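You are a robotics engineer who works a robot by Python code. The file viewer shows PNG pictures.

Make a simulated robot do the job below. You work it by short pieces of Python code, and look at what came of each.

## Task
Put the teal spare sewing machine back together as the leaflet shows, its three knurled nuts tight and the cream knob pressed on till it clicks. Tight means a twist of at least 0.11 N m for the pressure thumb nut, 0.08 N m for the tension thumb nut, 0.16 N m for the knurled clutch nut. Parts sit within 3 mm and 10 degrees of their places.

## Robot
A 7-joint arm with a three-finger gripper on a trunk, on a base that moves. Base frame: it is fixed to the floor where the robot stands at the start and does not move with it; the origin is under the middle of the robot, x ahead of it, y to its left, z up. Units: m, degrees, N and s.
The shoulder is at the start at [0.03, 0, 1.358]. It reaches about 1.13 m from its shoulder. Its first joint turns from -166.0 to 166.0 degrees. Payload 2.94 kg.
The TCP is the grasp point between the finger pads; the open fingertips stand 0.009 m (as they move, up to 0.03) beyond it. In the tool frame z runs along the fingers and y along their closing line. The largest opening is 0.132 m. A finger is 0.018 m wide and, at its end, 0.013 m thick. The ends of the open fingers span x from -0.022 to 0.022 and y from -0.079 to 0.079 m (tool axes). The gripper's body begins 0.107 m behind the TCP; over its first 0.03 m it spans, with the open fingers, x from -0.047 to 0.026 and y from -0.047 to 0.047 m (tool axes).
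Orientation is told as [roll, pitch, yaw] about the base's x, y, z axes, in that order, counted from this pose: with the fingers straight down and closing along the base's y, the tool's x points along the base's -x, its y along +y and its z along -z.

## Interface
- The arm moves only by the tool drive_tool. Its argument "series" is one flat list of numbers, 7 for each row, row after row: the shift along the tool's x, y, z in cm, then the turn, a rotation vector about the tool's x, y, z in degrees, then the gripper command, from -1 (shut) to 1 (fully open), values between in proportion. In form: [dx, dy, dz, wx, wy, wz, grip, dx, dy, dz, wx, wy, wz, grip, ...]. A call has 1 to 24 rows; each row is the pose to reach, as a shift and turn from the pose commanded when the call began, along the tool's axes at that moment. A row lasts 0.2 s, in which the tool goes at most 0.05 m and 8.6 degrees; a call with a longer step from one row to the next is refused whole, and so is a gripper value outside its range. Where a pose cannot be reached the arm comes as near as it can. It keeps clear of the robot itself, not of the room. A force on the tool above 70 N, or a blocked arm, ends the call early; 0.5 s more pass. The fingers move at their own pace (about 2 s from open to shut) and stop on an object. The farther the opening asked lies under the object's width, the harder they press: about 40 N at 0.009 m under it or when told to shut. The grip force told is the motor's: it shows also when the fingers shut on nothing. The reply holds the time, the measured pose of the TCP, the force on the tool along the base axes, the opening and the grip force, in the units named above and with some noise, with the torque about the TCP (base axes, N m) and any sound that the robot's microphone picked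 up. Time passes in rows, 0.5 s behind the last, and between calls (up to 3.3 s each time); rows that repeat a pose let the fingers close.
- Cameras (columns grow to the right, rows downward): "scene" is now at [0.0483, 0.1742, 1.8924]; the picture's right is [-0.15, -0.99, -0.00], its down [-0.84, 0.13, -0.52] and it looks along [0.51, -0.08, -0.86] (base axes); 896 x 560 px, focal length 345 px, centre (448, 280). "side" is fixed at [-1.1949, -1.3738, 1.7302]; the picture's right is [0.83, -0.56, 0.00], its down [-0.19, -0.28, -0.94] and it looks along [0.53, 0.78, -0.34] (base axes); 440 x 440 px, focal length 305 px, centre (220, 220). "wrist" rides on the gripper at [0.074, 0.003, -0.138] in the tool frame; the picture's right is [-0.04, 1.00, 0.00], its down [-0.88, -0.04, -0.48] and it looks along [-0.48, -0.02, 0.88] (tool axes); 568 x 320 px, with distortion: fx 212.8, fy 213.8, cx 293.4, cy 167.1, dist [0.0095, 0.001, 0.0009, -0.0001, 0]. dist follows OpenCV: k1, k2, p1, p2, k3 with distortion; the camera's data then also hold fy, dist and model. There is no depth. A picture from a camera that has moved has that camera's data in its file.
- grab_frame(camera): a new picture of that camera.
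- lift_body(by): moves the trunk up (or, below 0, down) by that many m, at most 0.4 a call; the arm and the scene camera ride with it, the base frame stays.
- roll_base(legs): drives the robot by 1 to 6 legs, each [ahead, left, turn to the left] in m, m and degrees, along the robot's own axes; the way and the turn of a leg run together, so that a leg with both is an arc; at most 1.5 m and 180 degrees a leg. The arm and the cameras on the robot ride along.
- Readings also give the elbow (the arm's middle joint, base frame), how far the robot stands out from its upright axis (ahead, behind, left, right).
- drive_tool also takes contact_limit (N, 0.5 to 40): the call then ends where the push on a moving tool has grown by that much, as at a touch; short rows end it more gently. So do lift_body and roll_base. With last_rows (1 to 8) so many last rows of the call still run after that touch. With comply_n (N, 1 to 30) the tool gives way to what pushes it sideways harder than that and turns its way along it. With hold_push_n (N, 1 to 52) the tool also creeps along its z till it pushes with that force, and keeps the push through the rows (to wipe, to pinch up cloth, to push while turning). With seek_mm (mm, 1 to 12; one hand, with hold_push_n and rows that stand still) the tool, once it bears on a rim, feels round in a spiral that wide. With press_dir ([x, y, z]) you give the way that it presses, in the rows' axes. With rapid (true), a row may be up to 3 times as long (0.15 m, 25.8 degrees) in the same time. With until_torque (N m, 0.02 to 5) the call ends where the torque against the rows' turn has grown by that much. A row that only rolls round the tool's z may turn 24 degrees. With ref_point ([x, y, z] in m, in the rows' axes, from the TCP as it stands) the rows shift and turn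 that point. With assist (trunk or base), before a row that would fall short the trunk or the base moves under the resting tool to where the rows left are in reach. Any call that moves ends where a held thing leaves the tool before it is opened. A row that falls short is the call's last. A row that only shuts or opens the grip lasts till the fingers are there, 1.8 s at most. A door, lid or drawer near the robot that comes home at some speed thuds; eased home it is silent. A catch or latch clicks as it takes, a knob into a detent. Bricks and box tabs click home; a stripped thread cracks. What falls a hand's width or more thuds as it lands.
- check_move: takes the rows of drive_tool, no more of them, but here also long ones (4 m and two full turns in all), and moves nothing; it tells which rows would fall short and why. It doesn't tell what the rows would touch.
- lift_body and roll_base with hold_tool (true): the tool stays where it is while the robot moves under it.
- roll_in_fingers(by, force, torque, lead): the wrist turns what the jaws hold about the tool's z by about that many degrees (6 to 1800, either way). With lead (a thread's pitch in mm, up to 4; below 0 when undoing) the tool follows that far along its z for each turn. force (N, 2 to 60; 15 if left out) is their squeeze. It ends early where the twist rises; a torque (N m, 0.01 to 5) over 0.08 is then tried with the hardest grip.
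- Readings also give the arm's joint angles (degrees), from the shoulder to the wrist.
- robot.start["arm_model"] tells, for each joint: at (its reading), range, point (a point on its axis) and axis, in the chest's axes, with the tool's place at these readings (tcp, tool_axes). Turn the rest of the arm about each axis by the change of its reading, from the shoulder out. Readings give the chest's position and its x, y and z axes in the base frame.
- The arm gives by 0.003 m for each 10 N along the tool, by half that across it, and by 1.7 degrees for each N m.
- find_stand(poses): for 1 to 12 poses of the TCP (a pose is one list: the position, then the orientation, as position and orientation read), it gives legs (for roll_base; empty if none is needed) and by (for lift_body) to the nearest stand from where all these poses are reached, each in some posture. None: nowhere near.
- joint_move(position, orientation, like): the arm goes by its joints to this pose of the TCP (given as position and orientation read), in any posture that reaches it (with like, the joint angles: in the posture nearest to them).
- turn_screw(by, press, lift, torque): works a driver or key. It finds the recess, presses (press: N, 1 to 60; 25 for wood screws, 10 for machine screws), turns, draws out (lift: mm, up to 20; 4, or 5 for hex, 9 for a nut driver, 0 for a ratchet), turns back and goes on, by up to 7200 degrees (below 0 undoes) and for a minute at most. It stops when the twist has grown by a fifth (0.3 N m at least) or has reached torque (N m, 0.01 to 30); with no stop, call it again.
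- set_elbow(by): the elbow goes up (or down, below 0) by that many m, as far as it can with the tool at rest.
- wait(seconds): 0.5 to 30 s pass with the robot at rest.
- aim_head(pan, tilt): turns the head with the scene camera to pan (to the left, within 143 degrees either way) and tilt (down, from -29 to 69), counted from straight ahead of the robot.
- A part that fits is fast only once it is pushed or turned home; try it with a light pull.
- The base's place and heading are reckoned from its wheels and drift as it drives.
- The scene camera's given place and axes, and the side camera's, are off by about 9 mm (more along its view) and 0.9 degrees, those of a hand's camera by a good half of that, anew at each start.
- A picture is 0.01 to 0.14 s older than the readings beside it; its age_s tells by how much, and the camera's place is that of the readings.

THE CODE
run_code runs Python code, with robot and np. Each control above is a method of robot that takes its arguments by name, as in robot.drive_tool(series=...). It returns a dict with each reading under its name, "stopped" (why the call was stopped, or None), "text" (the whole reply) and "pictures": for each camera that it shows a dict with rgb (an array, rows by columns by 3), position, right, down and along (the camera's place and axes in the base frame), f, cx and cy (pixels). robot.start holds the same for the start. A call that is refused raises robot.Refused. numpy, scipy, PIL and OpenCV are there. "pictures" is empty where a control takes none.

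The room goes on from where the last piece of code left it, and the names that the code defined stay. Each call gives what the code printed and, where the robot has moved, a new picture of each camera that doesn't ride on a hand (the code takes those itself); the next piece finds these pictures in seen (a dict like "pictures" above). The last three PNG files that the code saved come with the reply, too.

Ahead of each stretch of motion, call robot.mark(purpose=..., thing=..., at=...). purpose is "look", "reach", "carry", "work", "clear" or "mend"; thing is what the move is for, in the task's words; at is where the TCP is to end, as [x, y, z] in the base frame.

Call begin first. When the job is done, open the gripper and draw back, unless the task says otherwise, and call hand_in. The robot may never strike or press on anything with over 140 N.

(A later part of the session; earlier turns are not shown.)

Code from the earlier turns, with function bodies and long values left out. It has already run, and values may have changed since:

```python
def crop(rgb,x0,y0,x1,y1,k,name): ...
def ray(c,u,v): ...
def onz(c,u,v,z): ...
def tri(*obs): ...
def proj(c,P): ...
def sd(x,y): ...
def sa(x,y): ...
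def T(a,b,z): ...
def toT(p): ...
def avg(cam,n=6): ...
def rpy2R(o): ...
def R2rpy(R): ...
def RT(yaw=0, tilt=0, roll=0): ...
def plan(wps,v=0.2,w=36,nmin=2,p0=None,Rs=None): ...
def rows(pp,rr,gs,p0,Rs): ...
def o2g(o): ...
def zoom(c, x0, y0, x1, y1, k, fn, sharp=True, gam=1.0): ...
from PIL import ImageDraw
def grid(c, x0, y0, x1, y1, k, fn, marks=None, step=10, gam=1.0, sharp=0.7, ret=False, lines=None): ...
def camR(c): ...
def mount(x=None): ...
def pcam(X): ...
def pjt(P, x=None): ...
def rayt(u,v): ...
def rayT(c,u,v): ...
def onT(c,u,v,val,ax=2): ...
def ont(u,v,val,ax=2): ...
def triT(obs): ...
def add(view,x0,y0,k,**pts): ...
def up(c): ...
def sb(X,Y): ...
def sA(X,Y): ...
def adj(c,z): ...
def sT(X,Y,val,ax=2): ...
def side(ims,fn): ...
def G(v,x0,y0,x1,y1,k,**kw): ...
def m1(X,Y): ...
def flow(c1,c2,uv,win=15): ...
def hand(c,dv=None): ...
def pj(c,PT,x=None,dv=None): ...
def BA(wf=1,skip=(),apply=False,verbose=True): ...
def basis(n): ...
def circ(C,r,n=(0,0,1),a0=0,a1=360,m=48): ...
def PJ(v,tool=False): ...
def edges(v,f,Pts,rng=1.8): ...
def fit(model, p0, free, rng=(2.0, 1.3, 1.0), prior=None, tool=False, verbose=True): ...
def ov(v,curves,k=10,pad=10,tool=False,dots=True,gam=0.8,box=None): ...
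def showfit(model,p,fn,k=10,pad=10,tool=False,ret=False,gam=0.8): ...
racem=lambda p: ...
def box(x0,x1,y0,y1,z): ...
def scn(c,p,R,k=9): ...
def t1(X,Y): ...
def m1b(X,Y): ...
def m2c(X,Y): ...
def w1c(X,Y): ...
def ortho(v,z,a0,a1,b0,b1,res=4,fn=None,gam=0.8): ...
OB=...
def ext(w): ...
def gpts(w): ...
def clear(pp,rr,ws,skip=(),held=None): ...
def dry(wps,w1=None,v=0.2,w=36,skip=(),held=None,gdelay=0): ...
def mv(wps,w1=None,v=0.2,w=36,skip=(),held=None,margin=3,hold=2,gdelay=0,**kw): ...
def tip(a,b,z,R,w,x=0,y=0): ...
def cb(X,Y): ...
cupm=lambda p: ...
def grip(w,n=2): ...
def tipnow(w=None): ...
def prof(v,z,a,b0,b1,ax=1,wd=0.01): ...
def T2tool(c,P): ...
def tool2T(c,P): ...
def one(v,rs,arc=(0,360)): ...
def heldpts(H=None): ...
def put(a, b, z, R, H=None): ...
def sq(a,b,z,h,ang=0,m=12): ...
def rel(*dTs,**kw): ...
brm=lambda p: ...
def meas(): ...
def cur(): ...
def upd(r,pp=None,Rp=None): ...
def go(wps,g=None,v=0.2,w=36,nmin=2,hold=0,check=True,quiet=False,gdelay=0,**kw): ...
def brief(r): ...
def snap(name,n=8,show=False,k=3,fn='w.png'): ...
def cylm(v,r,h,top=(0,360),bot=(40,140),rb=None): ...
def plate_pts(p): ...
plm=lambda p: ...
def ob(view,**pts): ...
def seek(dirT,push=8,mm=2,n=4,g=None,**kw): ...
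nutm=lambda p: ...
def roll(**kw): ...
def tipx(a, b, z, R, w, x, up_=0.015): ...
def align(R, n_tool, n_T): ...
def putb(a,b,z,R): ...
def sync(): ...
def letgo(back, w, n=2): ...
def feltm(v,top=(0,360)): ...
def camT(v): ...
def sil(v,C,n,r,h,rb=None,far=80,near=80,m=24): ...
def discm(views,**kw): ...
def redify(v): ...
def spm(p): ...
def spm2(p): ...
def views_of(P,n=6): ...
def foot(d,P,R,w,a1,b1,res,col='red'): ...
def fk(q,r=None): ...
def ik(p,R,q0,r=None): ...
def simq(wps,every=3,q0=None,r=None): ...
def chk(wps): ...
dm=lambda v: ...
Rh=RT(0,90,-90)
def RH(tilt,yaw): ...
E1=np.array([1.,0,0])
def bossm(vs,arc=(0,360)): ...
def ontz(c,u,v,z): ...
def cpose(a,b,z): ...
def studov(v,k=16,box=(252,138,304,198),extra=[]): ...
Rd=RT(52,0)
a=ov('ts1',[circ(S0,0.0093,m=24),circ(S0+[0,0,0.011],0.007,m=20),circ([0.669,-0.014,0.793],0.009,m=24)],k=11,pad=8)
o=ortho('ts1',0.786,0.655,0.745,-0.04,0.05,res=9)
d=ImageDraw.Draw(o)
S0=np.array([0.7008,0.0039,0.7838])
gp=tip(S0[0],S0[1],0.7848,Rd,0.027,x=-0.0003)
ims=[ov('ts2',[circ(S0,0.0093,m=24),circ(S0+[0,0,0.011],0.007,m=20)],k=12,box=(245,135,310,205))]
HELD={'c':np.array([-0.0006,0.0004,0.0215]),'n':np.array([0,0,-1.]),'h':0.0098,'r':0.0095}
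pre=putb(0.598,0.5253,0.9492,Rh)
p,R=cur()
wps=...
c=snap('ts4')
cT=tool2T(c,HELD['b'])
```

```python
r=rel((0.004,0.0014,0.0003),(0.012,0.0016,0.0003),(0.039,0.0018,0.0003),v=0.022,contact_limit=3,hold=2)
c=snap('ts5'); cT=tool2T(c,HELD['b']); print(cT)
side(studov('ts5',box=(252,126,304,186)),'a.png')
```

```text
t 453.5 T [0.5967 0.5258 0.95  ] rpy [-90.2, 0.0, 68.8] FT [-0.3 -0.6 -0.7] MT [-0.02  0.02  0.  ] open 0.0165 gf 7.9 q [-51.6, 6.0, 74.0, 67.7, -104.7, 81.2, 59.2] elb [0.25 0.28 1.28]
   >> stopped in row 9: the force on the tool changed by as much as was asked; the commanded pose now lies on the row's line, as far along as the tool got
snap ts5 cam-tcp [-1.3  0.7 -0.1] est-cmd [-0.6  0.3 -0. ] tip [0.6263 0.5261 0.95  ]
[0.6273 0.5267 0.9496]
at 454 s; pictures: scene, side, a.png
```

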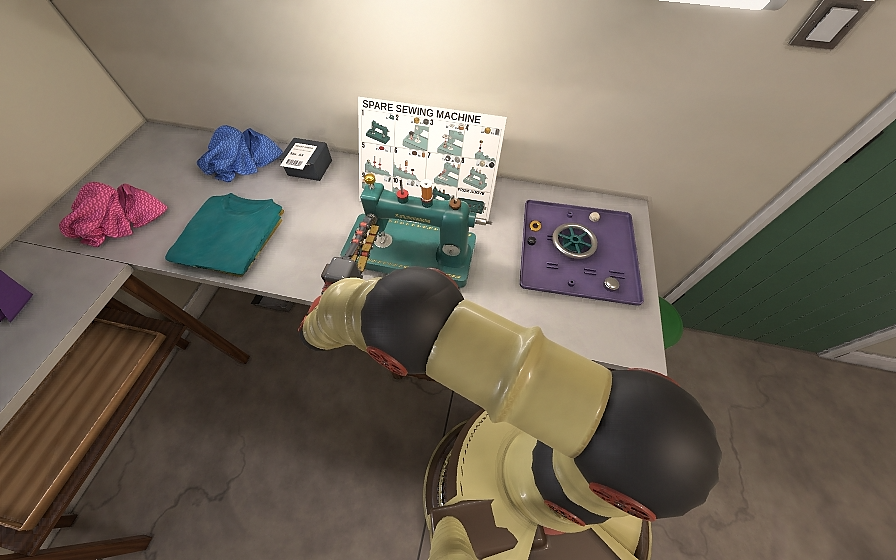

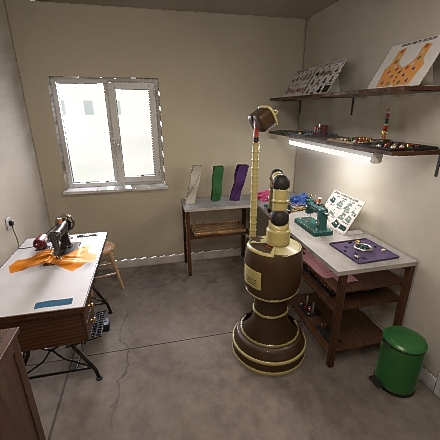

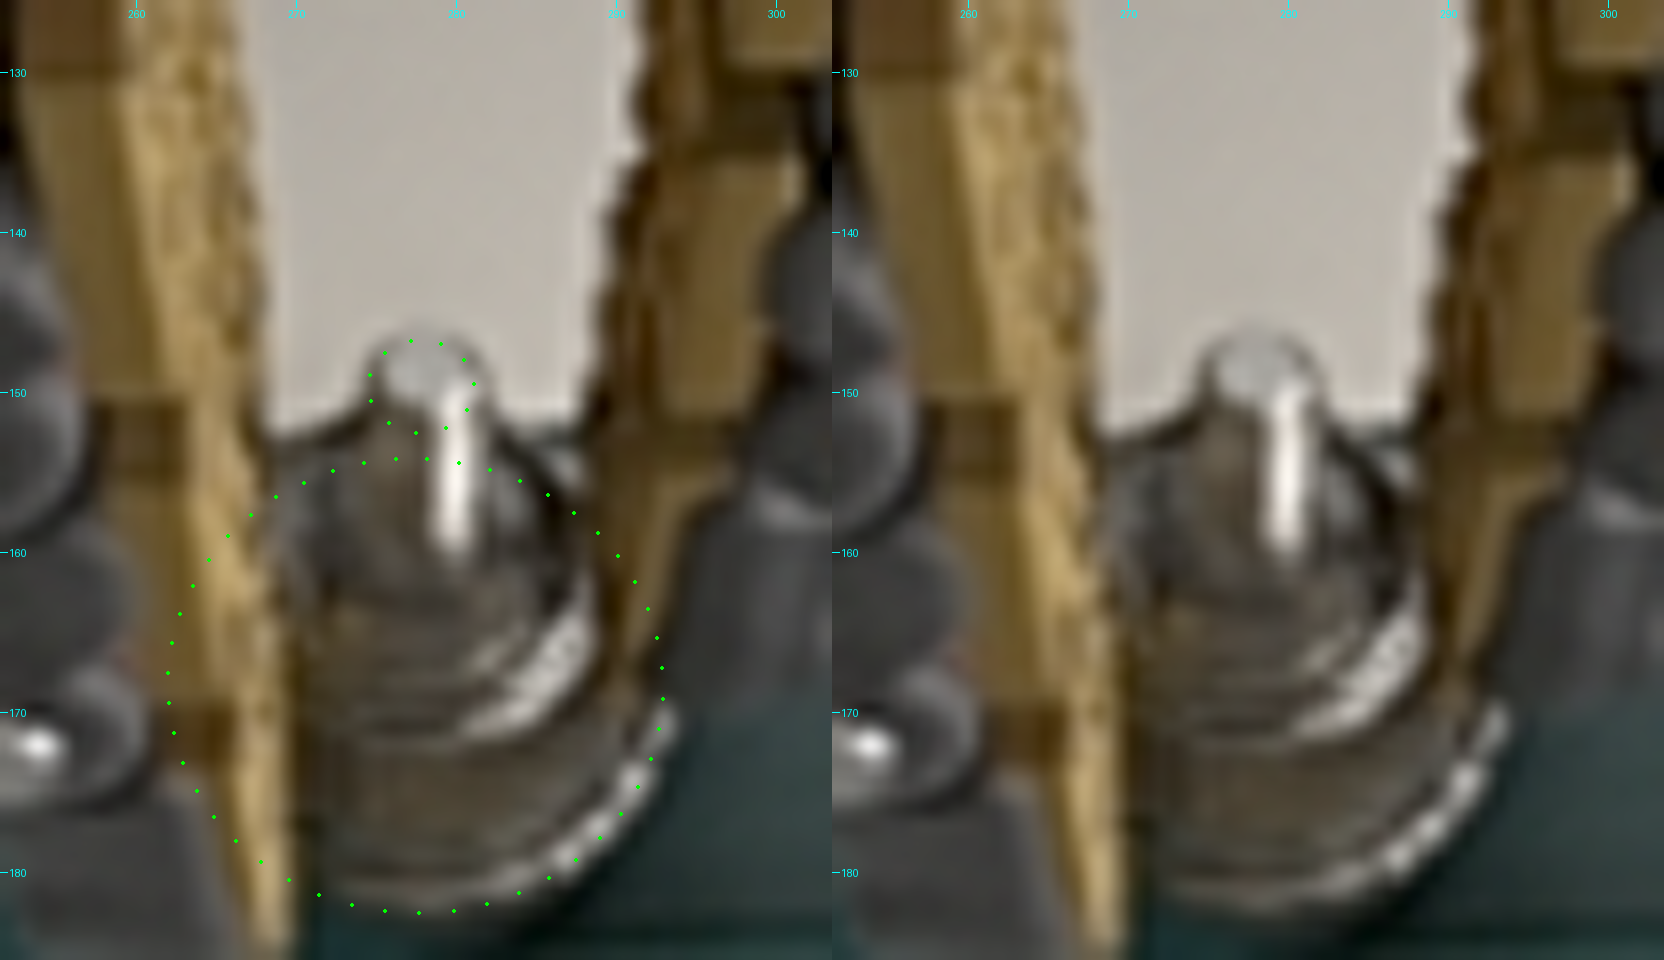

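```python
r=rel((0.001,-0.0008,-0.0005),(0.008,-0.0008,-0.0005),v=0.01,contact_limit=5,hold=2)
c=snap('ts6'); cT=tool2T(c,HELD['b']); print(cT)
side(studov('ts6',box=(252,126,304,186)),'a.png')
N0=np.array([0.789,0.110,0.797]); print(views_of(N0,10))
```

```text
t 454.9 T [0.5967 0.5257 0.9499] rpy [-90.2, 0.0, 68.9] FT [-2.7  0.7  0.1] MT [-0.06  0.03 -0.01] open 0.0165 gf 8.0 q [-51.6, 5.9, 74.0, 67.8, -104.8, 81.1, 59.3] elb [0.25 0.28 1.28]
   >> stopped in row 4: the force on the tool changed by as much as was asked; the commanded pose now lies on the row's line, as far along as the tool got
snap ts6 cam-tcp [-1.3  0.6 -0.1] est-cmd [-0.6  0.3 -0.1] tip [0.6263 0.526  0.9499]
[0.6274 0.5266 0.9495]
[(0.199, 'cup3', [102.0, 226.0]), (0.2, 'cup2', [100.0, 227.0]), (0.216, 'so2', [262.0, 119.0]), (0.217, 'so3', [262.0, 119.0]), (0.223, 'cup1', [129.0, 238.0]), (0.238, 'so1', [261.0, 137.0]), (0.265, 'sp2', [266.0, 80.0]), (0.265, 'ts2', [276.0, 43.0]), (0.265, 'ts3', [276.0, 43.0]), (0.276, 'ts1', [276.0, 59.0])]
at 455 s; pictures: scene, side, a.png
```

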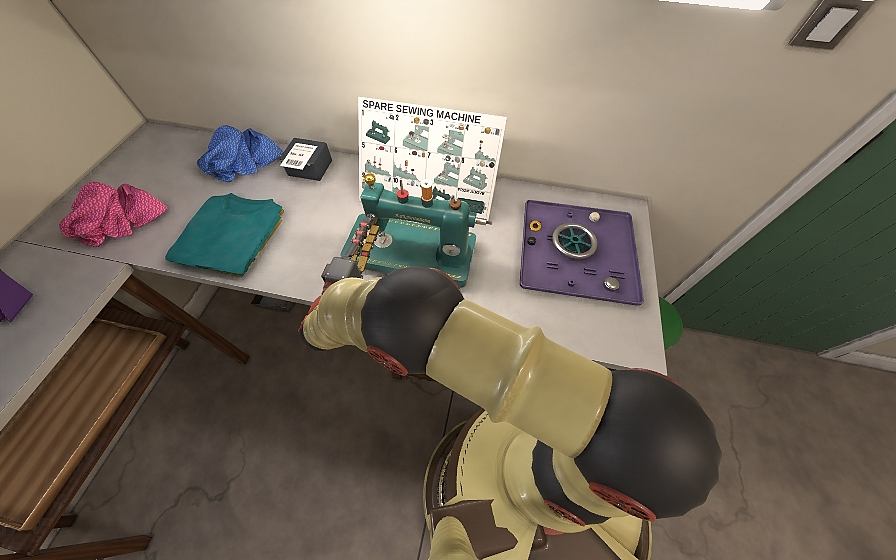

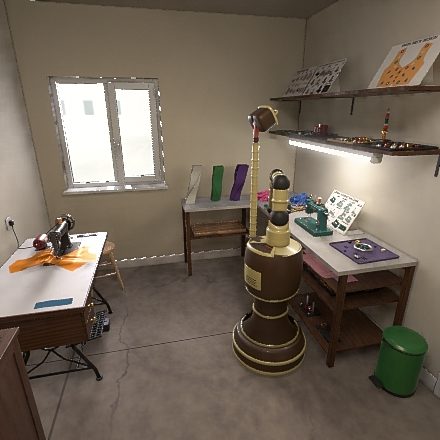

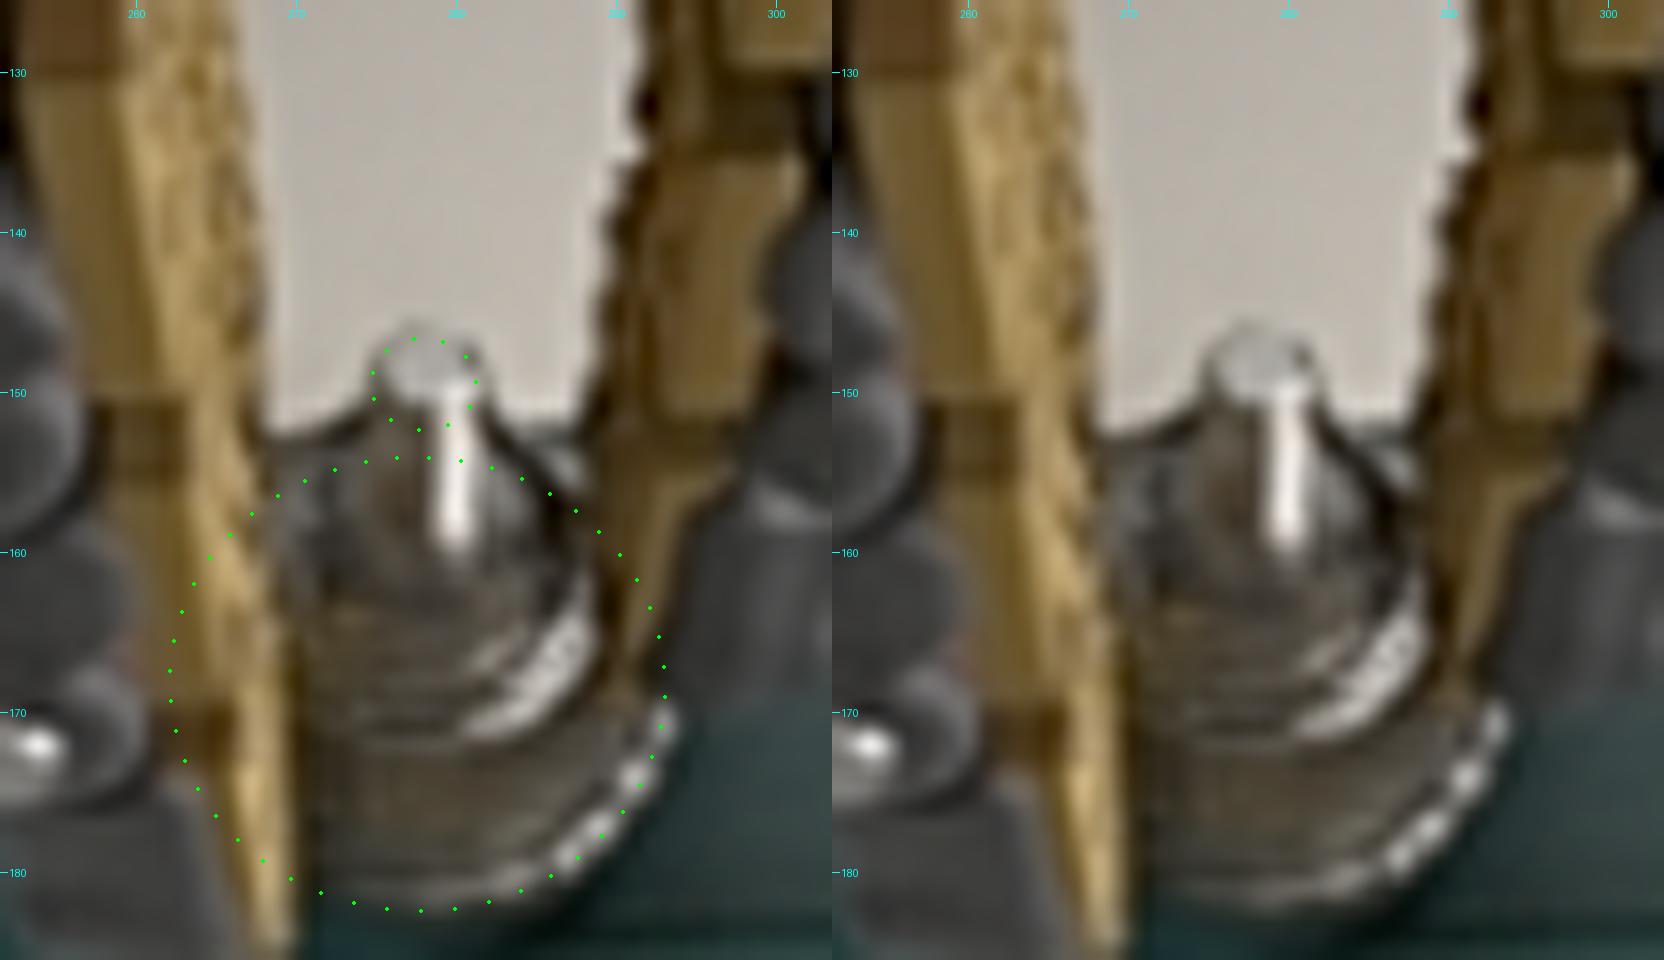

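```python
vs=['so2','so1','ts2','ts1','cup2','cup1']
pn=fit(discm(vs,far=80,near=70),dict(a=0.789,b=0.110,z=0.796,na=0,nb=0,ro=0.0115,h=0.013),['a','b','z','ro','h'],rng=(2.5,1.5,1.0,1.0))
ims=showfit(discm(vs,far=80,near=70),pn,None,k=7,ret=True,pad=6,gam=0.5); print([i.size for i in ims]); side(ims,'a.png')
side([ortho(v,0.795,0.745,0.845,0.05,0.15,res=6,gam=0.6) for v in ['ts1','cup1','tray1']],'b.png')
```

```text
{'a': 0.7889, 'b': 0.1069, 'z': 0.797, 'na': 0.0, 'nb': 0.0, 'ro': 0.0119, 'h': 0.0122} rms px 0.36
[(245, 259), (231, 252), (238, 252), (224, 238), (413, 350), (343, 315)]
at 455 s; pictures: a.png, b.png
```

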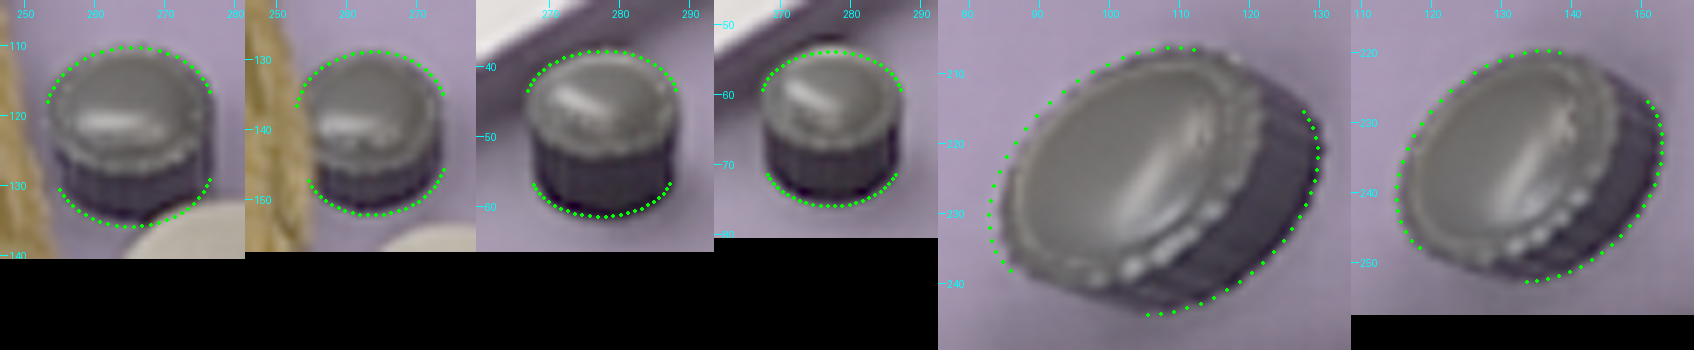

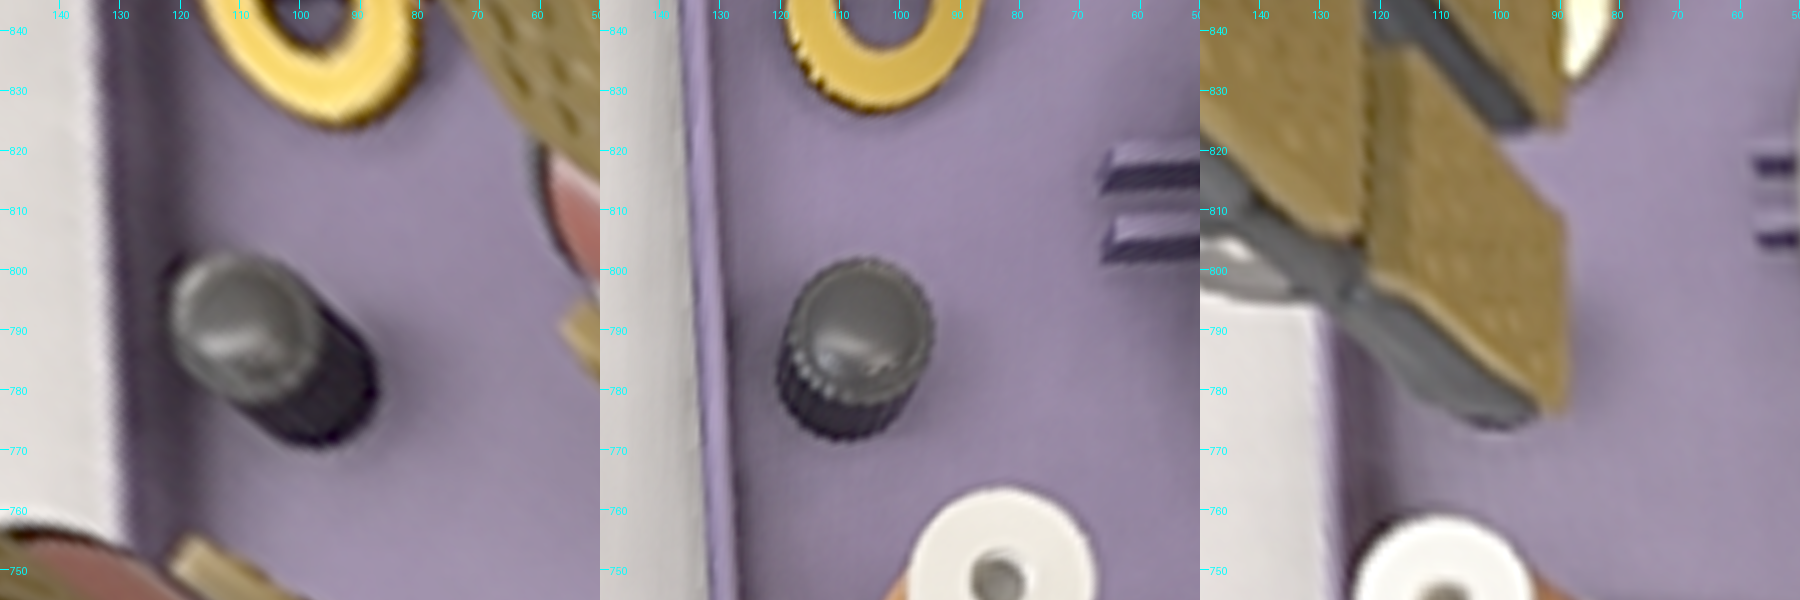

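```python
robot.mark(purpose='clear',thing='tension spring',at=[float(x) for x in cur()[0]])
letgo((-0.0008,0,0.0),0.028,n=2)
OB['tspring']=(0.618,0.631,0.516,0.535,0.938,0.958)
Rd=RT(112,0)
gp=tip(0.789,0.107,0.786,Rd,0.032,x=-0.0007)
hov=gp+T(0,0,0.020)
robot.mark(purpose='reach',thing='tension thumb nut',at=[float(x) for x in gp])
p,R=cur()
wps=[(p+T(-0.018,0,0),R),(p+T(-0.04,-0.008,0.001),RH(88,90)),(T(0.535,0.42,0.96),RH(66,93)),(T(0.56,0.22,0.965),RH(24,102)),(T(0.66,0.13,0.925),RH(8,108)),(T(0.765,0.107,0.875),RH(1,112)),(hov,Rd)]
r=mv(wps,w1=0.032,v=0.2,w=36,margin=1,hold=3,gdelay=6)
c=snap('tn1',show=True)
```

```text
t 455.9 T [0.597  0.525  0.9488] rpy [-90.2, 0.0, 68.9] FT [-0.2 -0.1  0.3] MT [-0.   -0.02  0.01] open 0.0283 gf 0.1 q [-51.6, 5.9, 74.1, 67.9, -104.8, 81.1, 59.3] elb [0.25 0.28 1.28]
clearance mm {'tspring': 3.6, 'stud': 10.0, 'boss': 13.5, 'head': 23.5}
t 461.0 T [0.7878 0.1044 0.8364] rpy [-0.2, -0.1, 90.9] FT [ 0.2  0.2 -0.1] MT [0.   0.   0.01] open 0.0323 gf 0.1 q [15.2, 28.5, 17.0, 91.6, 0.3, 42.5, -106.2] elb [0.47 0.07 1.38]
snap tn1 cam-tcp [ 0.1  0.4 -0.3] est-cmd [-0.7 -0.8  0.1] tip [0.7879 0.1047 0.8064]
at 461 s; pictures: scene, side, w.png
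```

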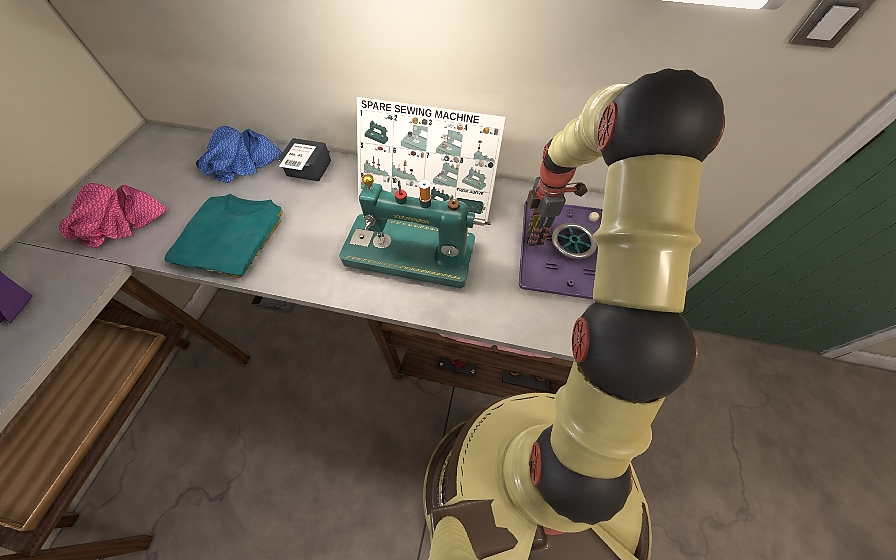

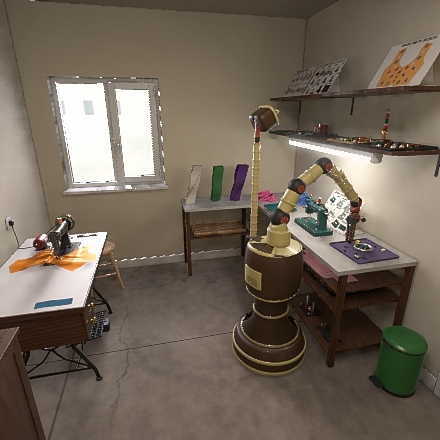

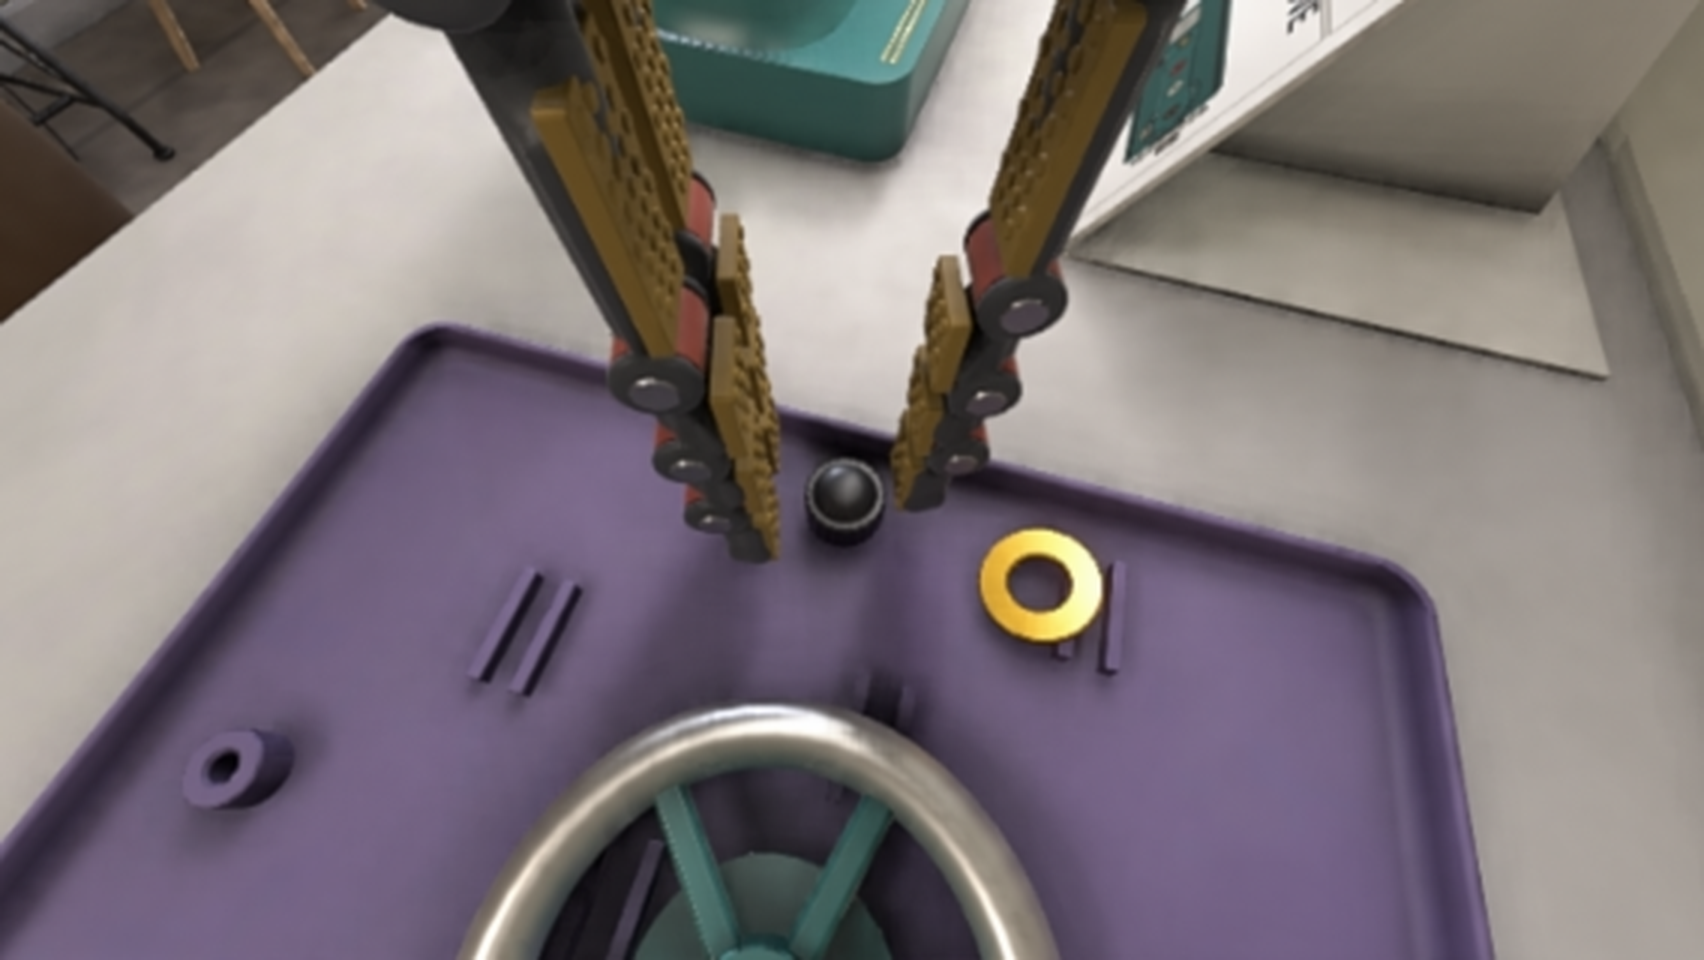

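```python
p1=fit(discm(['tn1'],far=85,near=75),dict(pn),['a','b'],rng=(2.5,1.5,1.0,1.0))
print(T2tool(c,[p1['a'],p1['b'],p1['z']]))
o=ortho('tn1',0.795,0.745,0.835,0.06,0.15,res=9,gam=0.6); d=ImageDraw.Draw(o)
S0=np.array([p1['a'],p1['b']]); foot(d,S0,Rd,0.032,0.835,0.15,9); foot(d,S0,Rd,0.0225,0.835,0.15,9,'yellow')
side([showfit(discm(['tn1'],far=85,near=75),p1,None,k=14,ret=True,gam=0.5)[0],o],'a.png')
```

```text
{'a': 0.79, 'b': 0.107, 'z': 0.797, 'na': 0.0, 'nb': 0.0, 'ro': 0.0119, 'h': 0.0122} rms px 0.31
[-0.0014 -0.0028  0.0393]
at 461 s; pictures: a.png
```

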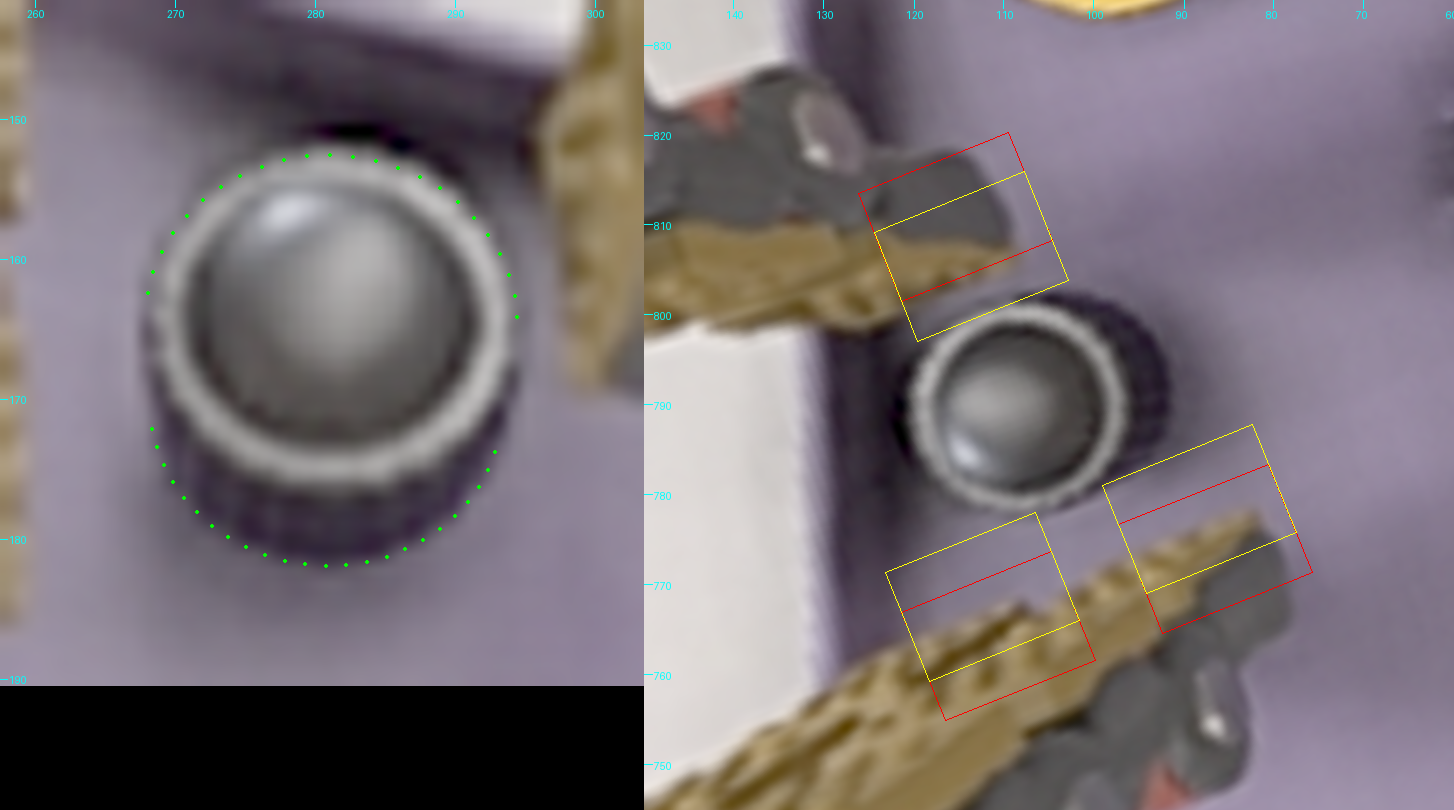

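```python
gp=tip(p1['a'],p1['b'],0.786,Rd,0.024,x=-0.0007)
r=go([(gp+T(0,0,0.013),Rd),(gp,Rd)],v=0.02,hold=2,check=False,contact_limit=2.5)
c=snap('tn2')
p2=fit(discm(['tn2'],far=70,near=65),dict(p1),['a','b'],rng=(2.5,1.5,1.0,1.0)); print(T2tool(c,[p2['a'],p2['b'],p2['z']]))
ims=[showfit(discm(['tn2'],far=70,near=65),p2,None,k=14,ret=True,gam=0.5)[0]]
if not r['stopped']:
    r=grip(0.019,n=3)
    c=snap('tn3')
    p3=fit(discm(['tn3'],far=55,near=55),dict(p2),['a','b'],rng=(2,1.5,1.0,1.0)); print(T2tool(c,[p3['a'],p3['b'],p3['z']]))
    ims.append(showfit(discm(['tn3'],far=55,near=55),p3,None,k=14,ret=True,gam=0.5)[0])
side(ims,'a.png')
```

```text
t 463.0 T [0.7904 0.1076 0.8151] rpy [-0.2, -0.1, 90.9] FT [-0.1 -0.3 -0.1] MT [-0.01 -0.01  0.01] open 0.0323 gf 0.1 q [14.9, 30.3, 17.8, 90.8, 0.4, 40.8, -106.0] elb [0.48 0.07 1.37]
snap tn2 cam-tcp [-1.7  0.6  0.6] est-cmd [-0.8  0.9 -0.2] tip [0.7896 0.108  0.7855]
{'a': 0.789, 'b': 0.1069, 'z': 0.797, 'na': 0.0, 'nb': 0.0, 'ro': 0.0119, 'h': 0.0122} rms px 0.24
[0.0008 0.001  0.0184]
t 464.4 T [0.7906 0.1072 0.8156] rpy [-0.1, -0.2, 90.9] FT [ 0.  -0.1  0.1] MT [0.01 0.03 0.01] open 0.0241 gf 18.8 q [15.0, 30.3, 17.7, 90.7, 0.4, 41.0, -106.0] elb [0.48 0.07 1.37]
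snap tn3 cam-tcp [-0.8  0.5  1.3] est-cmd [ 0.6 -0.4  0.9] tip [0.7901 0.1075 0.7861]
{'a': 0.7899, 'b': 0.1074, 'z': 0.797, 'na': 0.0, 'nb': 0.0, 'ro': 0.0119, 'h': 0.0122} rms px 0.2
[-0.      0.0002  0.0193]
at 464 s; pictures: scene, side, a.png
```

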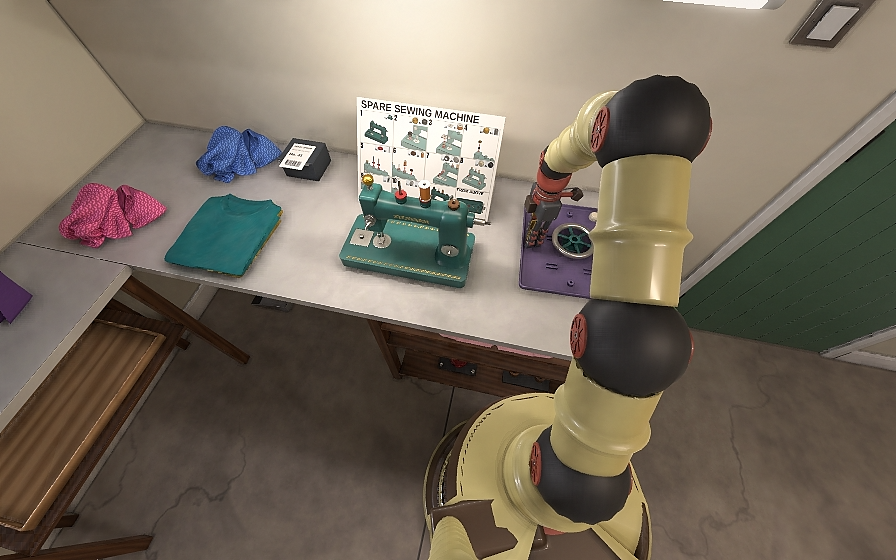

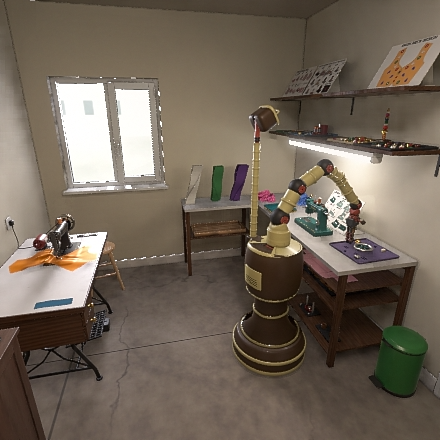

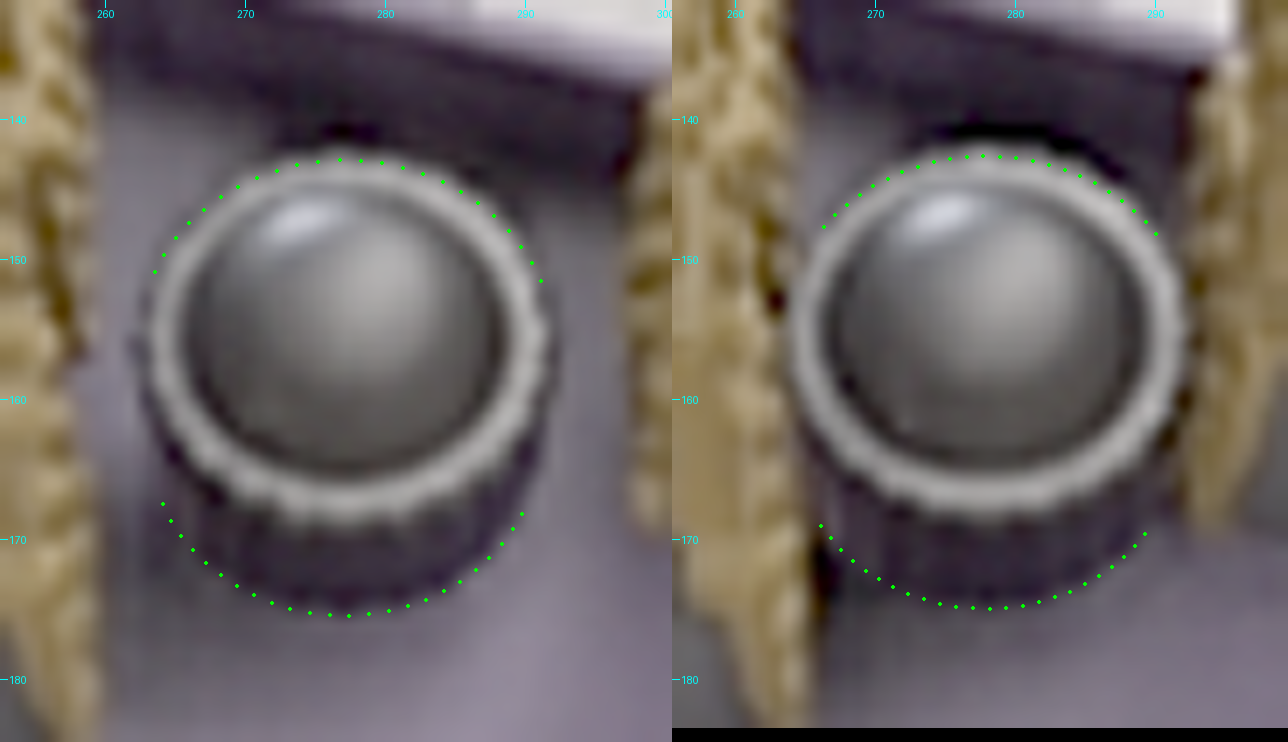

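```python
HELD={'c':T2tool(c,[p3['a'],p3['b'],p3['z']]),'n':np.array([0,0,-1.]),'h':0.0135,'r':0.012}
HELD['b']=HELD['c']-HELD['n']*0.0135
robot.mark(purpose='carry',thing='tension thumb nut',at=[float(x) for x in putb(0.609,0.525,0.949,Rh)])
pre=putb(0.597,0.5255,0.9492,Rh)
p,R=cur()
wps=[(p+T(0,-0.002,0.035),R),(T(0.67,0.125,0.935),RH(8,108)),(T(0.56,0.25,0.972),RH(30,101)),(T(0.535,0.43,0.962),RH(68,93)),(pre+T(-0.02,-0.008,0.002),RH(88,90)),(pre,Rh)]
r=mv(wps,held=heldpts(),v=0.2,w=34,hold=3,margin=1)
c=snap('tn4'); cT=tool2T(c,HELD['b']); print(cT)
side(studov('tn4',extra=[circ(tool2T(c,HELD['c']),0.0119,E1,m=30)]),'a.png')
```

```text
clearance mm {'stud': 8.2, 'table': 15.4, 'tspring': 21.0}
t 470.0 T [0.5676 0.5273 0.9492] rpy [-90.0, 0.0, 68.4] FT [ 0.  -0.2 -0.2] MT [0.04 0.01 0.05] open 0.0241 gf 18.1 q [-55.0, 7.5, 70.4, 71.6, -101.5, 83.4, 60.4] elb [0.24 0.28 1.29]
snap tn4 cam-tcp [-1.3  2.3 -0.8] est-cmd [-0.7  1.1 -0.4] tip [0.5971 0.5283 0.9489]
[0.5997 0.5283 0.9486]
at 470 s; pictures: scene, side, a.png
```

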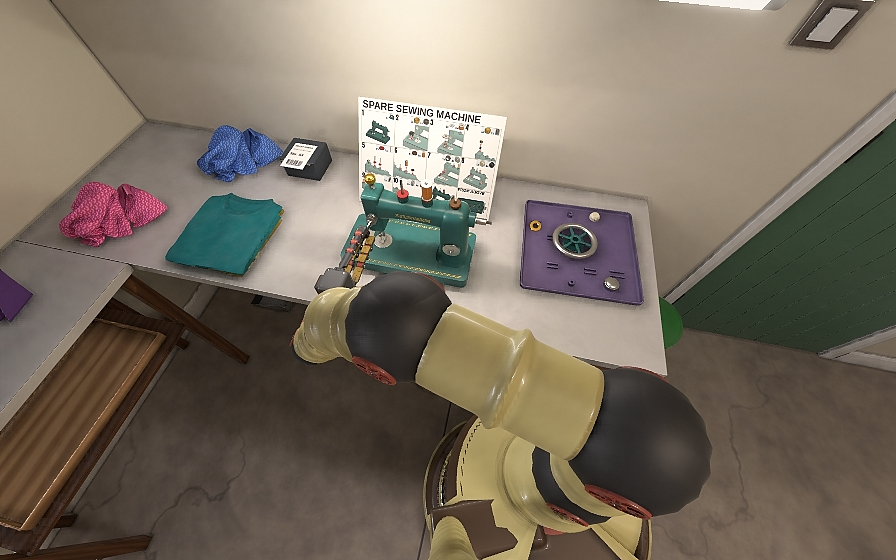

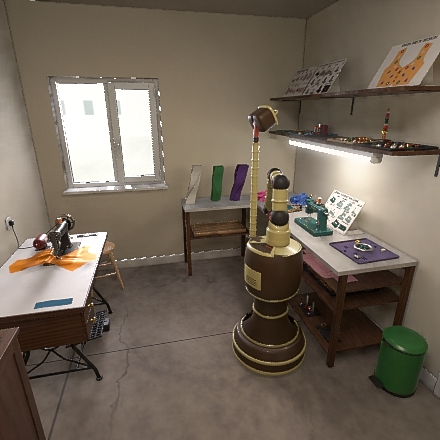

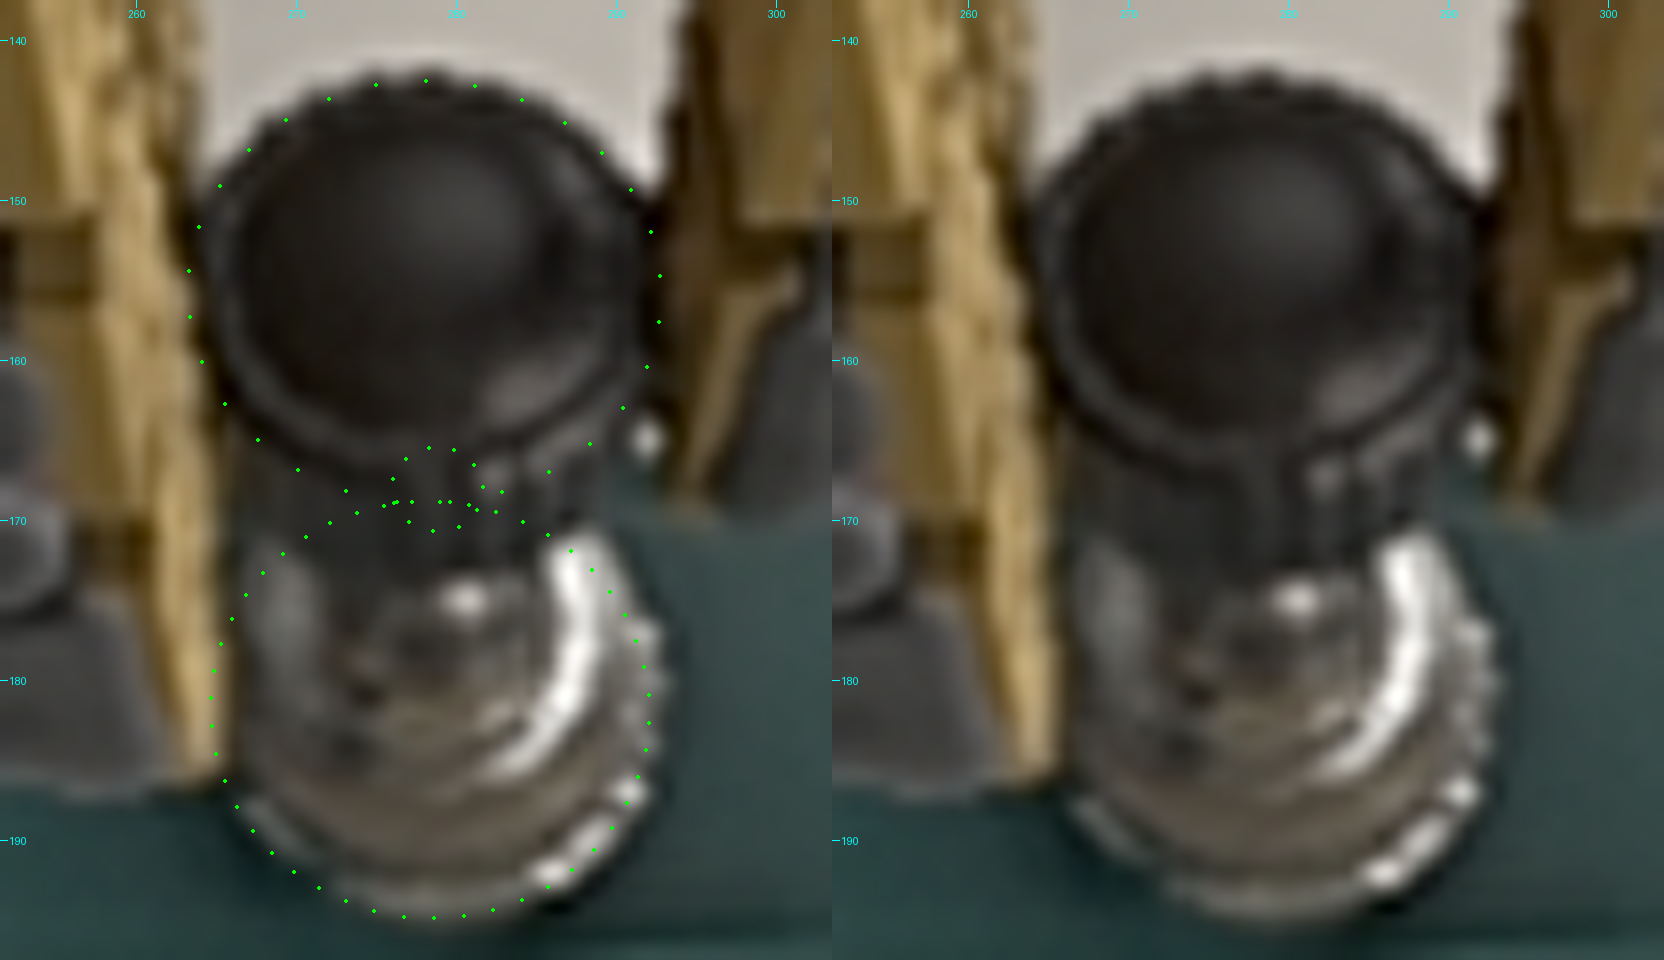

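```python
HELD['c'][0]-=0.0004; HELD['b'][0]-=0.0004
r=rel((0.001,-0.003,0.0010),(0.004,-0.0031,0.0010),(0.016,-0.0031,0.0010),v=0.012,contact_limit=5,hold=2)
c=snap('tn5'); cT=tool2T(c,HELD['b']); print(cT)
side(studov('tn5',extra=[circ(tool2T(c,HELD['c']),0.0119,E1,m=30)]),'a.png')
```

```text
t 472.4 T [0.5811 0.5243 0.9501] rpy [-90.0, 0.1, 68.7] FT [-0.5  3.6 -1.2] MT [-0.05 -0.02  0.08] open 0.0241 gf 18.5 q [-53.3, 7.1, 70.4, 71.9, -103.3, 82.2, 60.5] elb [0.24 0.28 1.29]
   >> stopped in row 9: the force on the tool changed by as much as was asked; the commanded pose now lies on the row's line, as far along as the tool got
snap tn5 cam-tcp [-0.7 -0.1 -1.4] est-cmd [-0.4 -0.1 -0.7] tip [0.6109 0.5242 0.9494]
[0.6135 0.5246 0.9492]
at 472 s; pictures: scene, side, a.png
```

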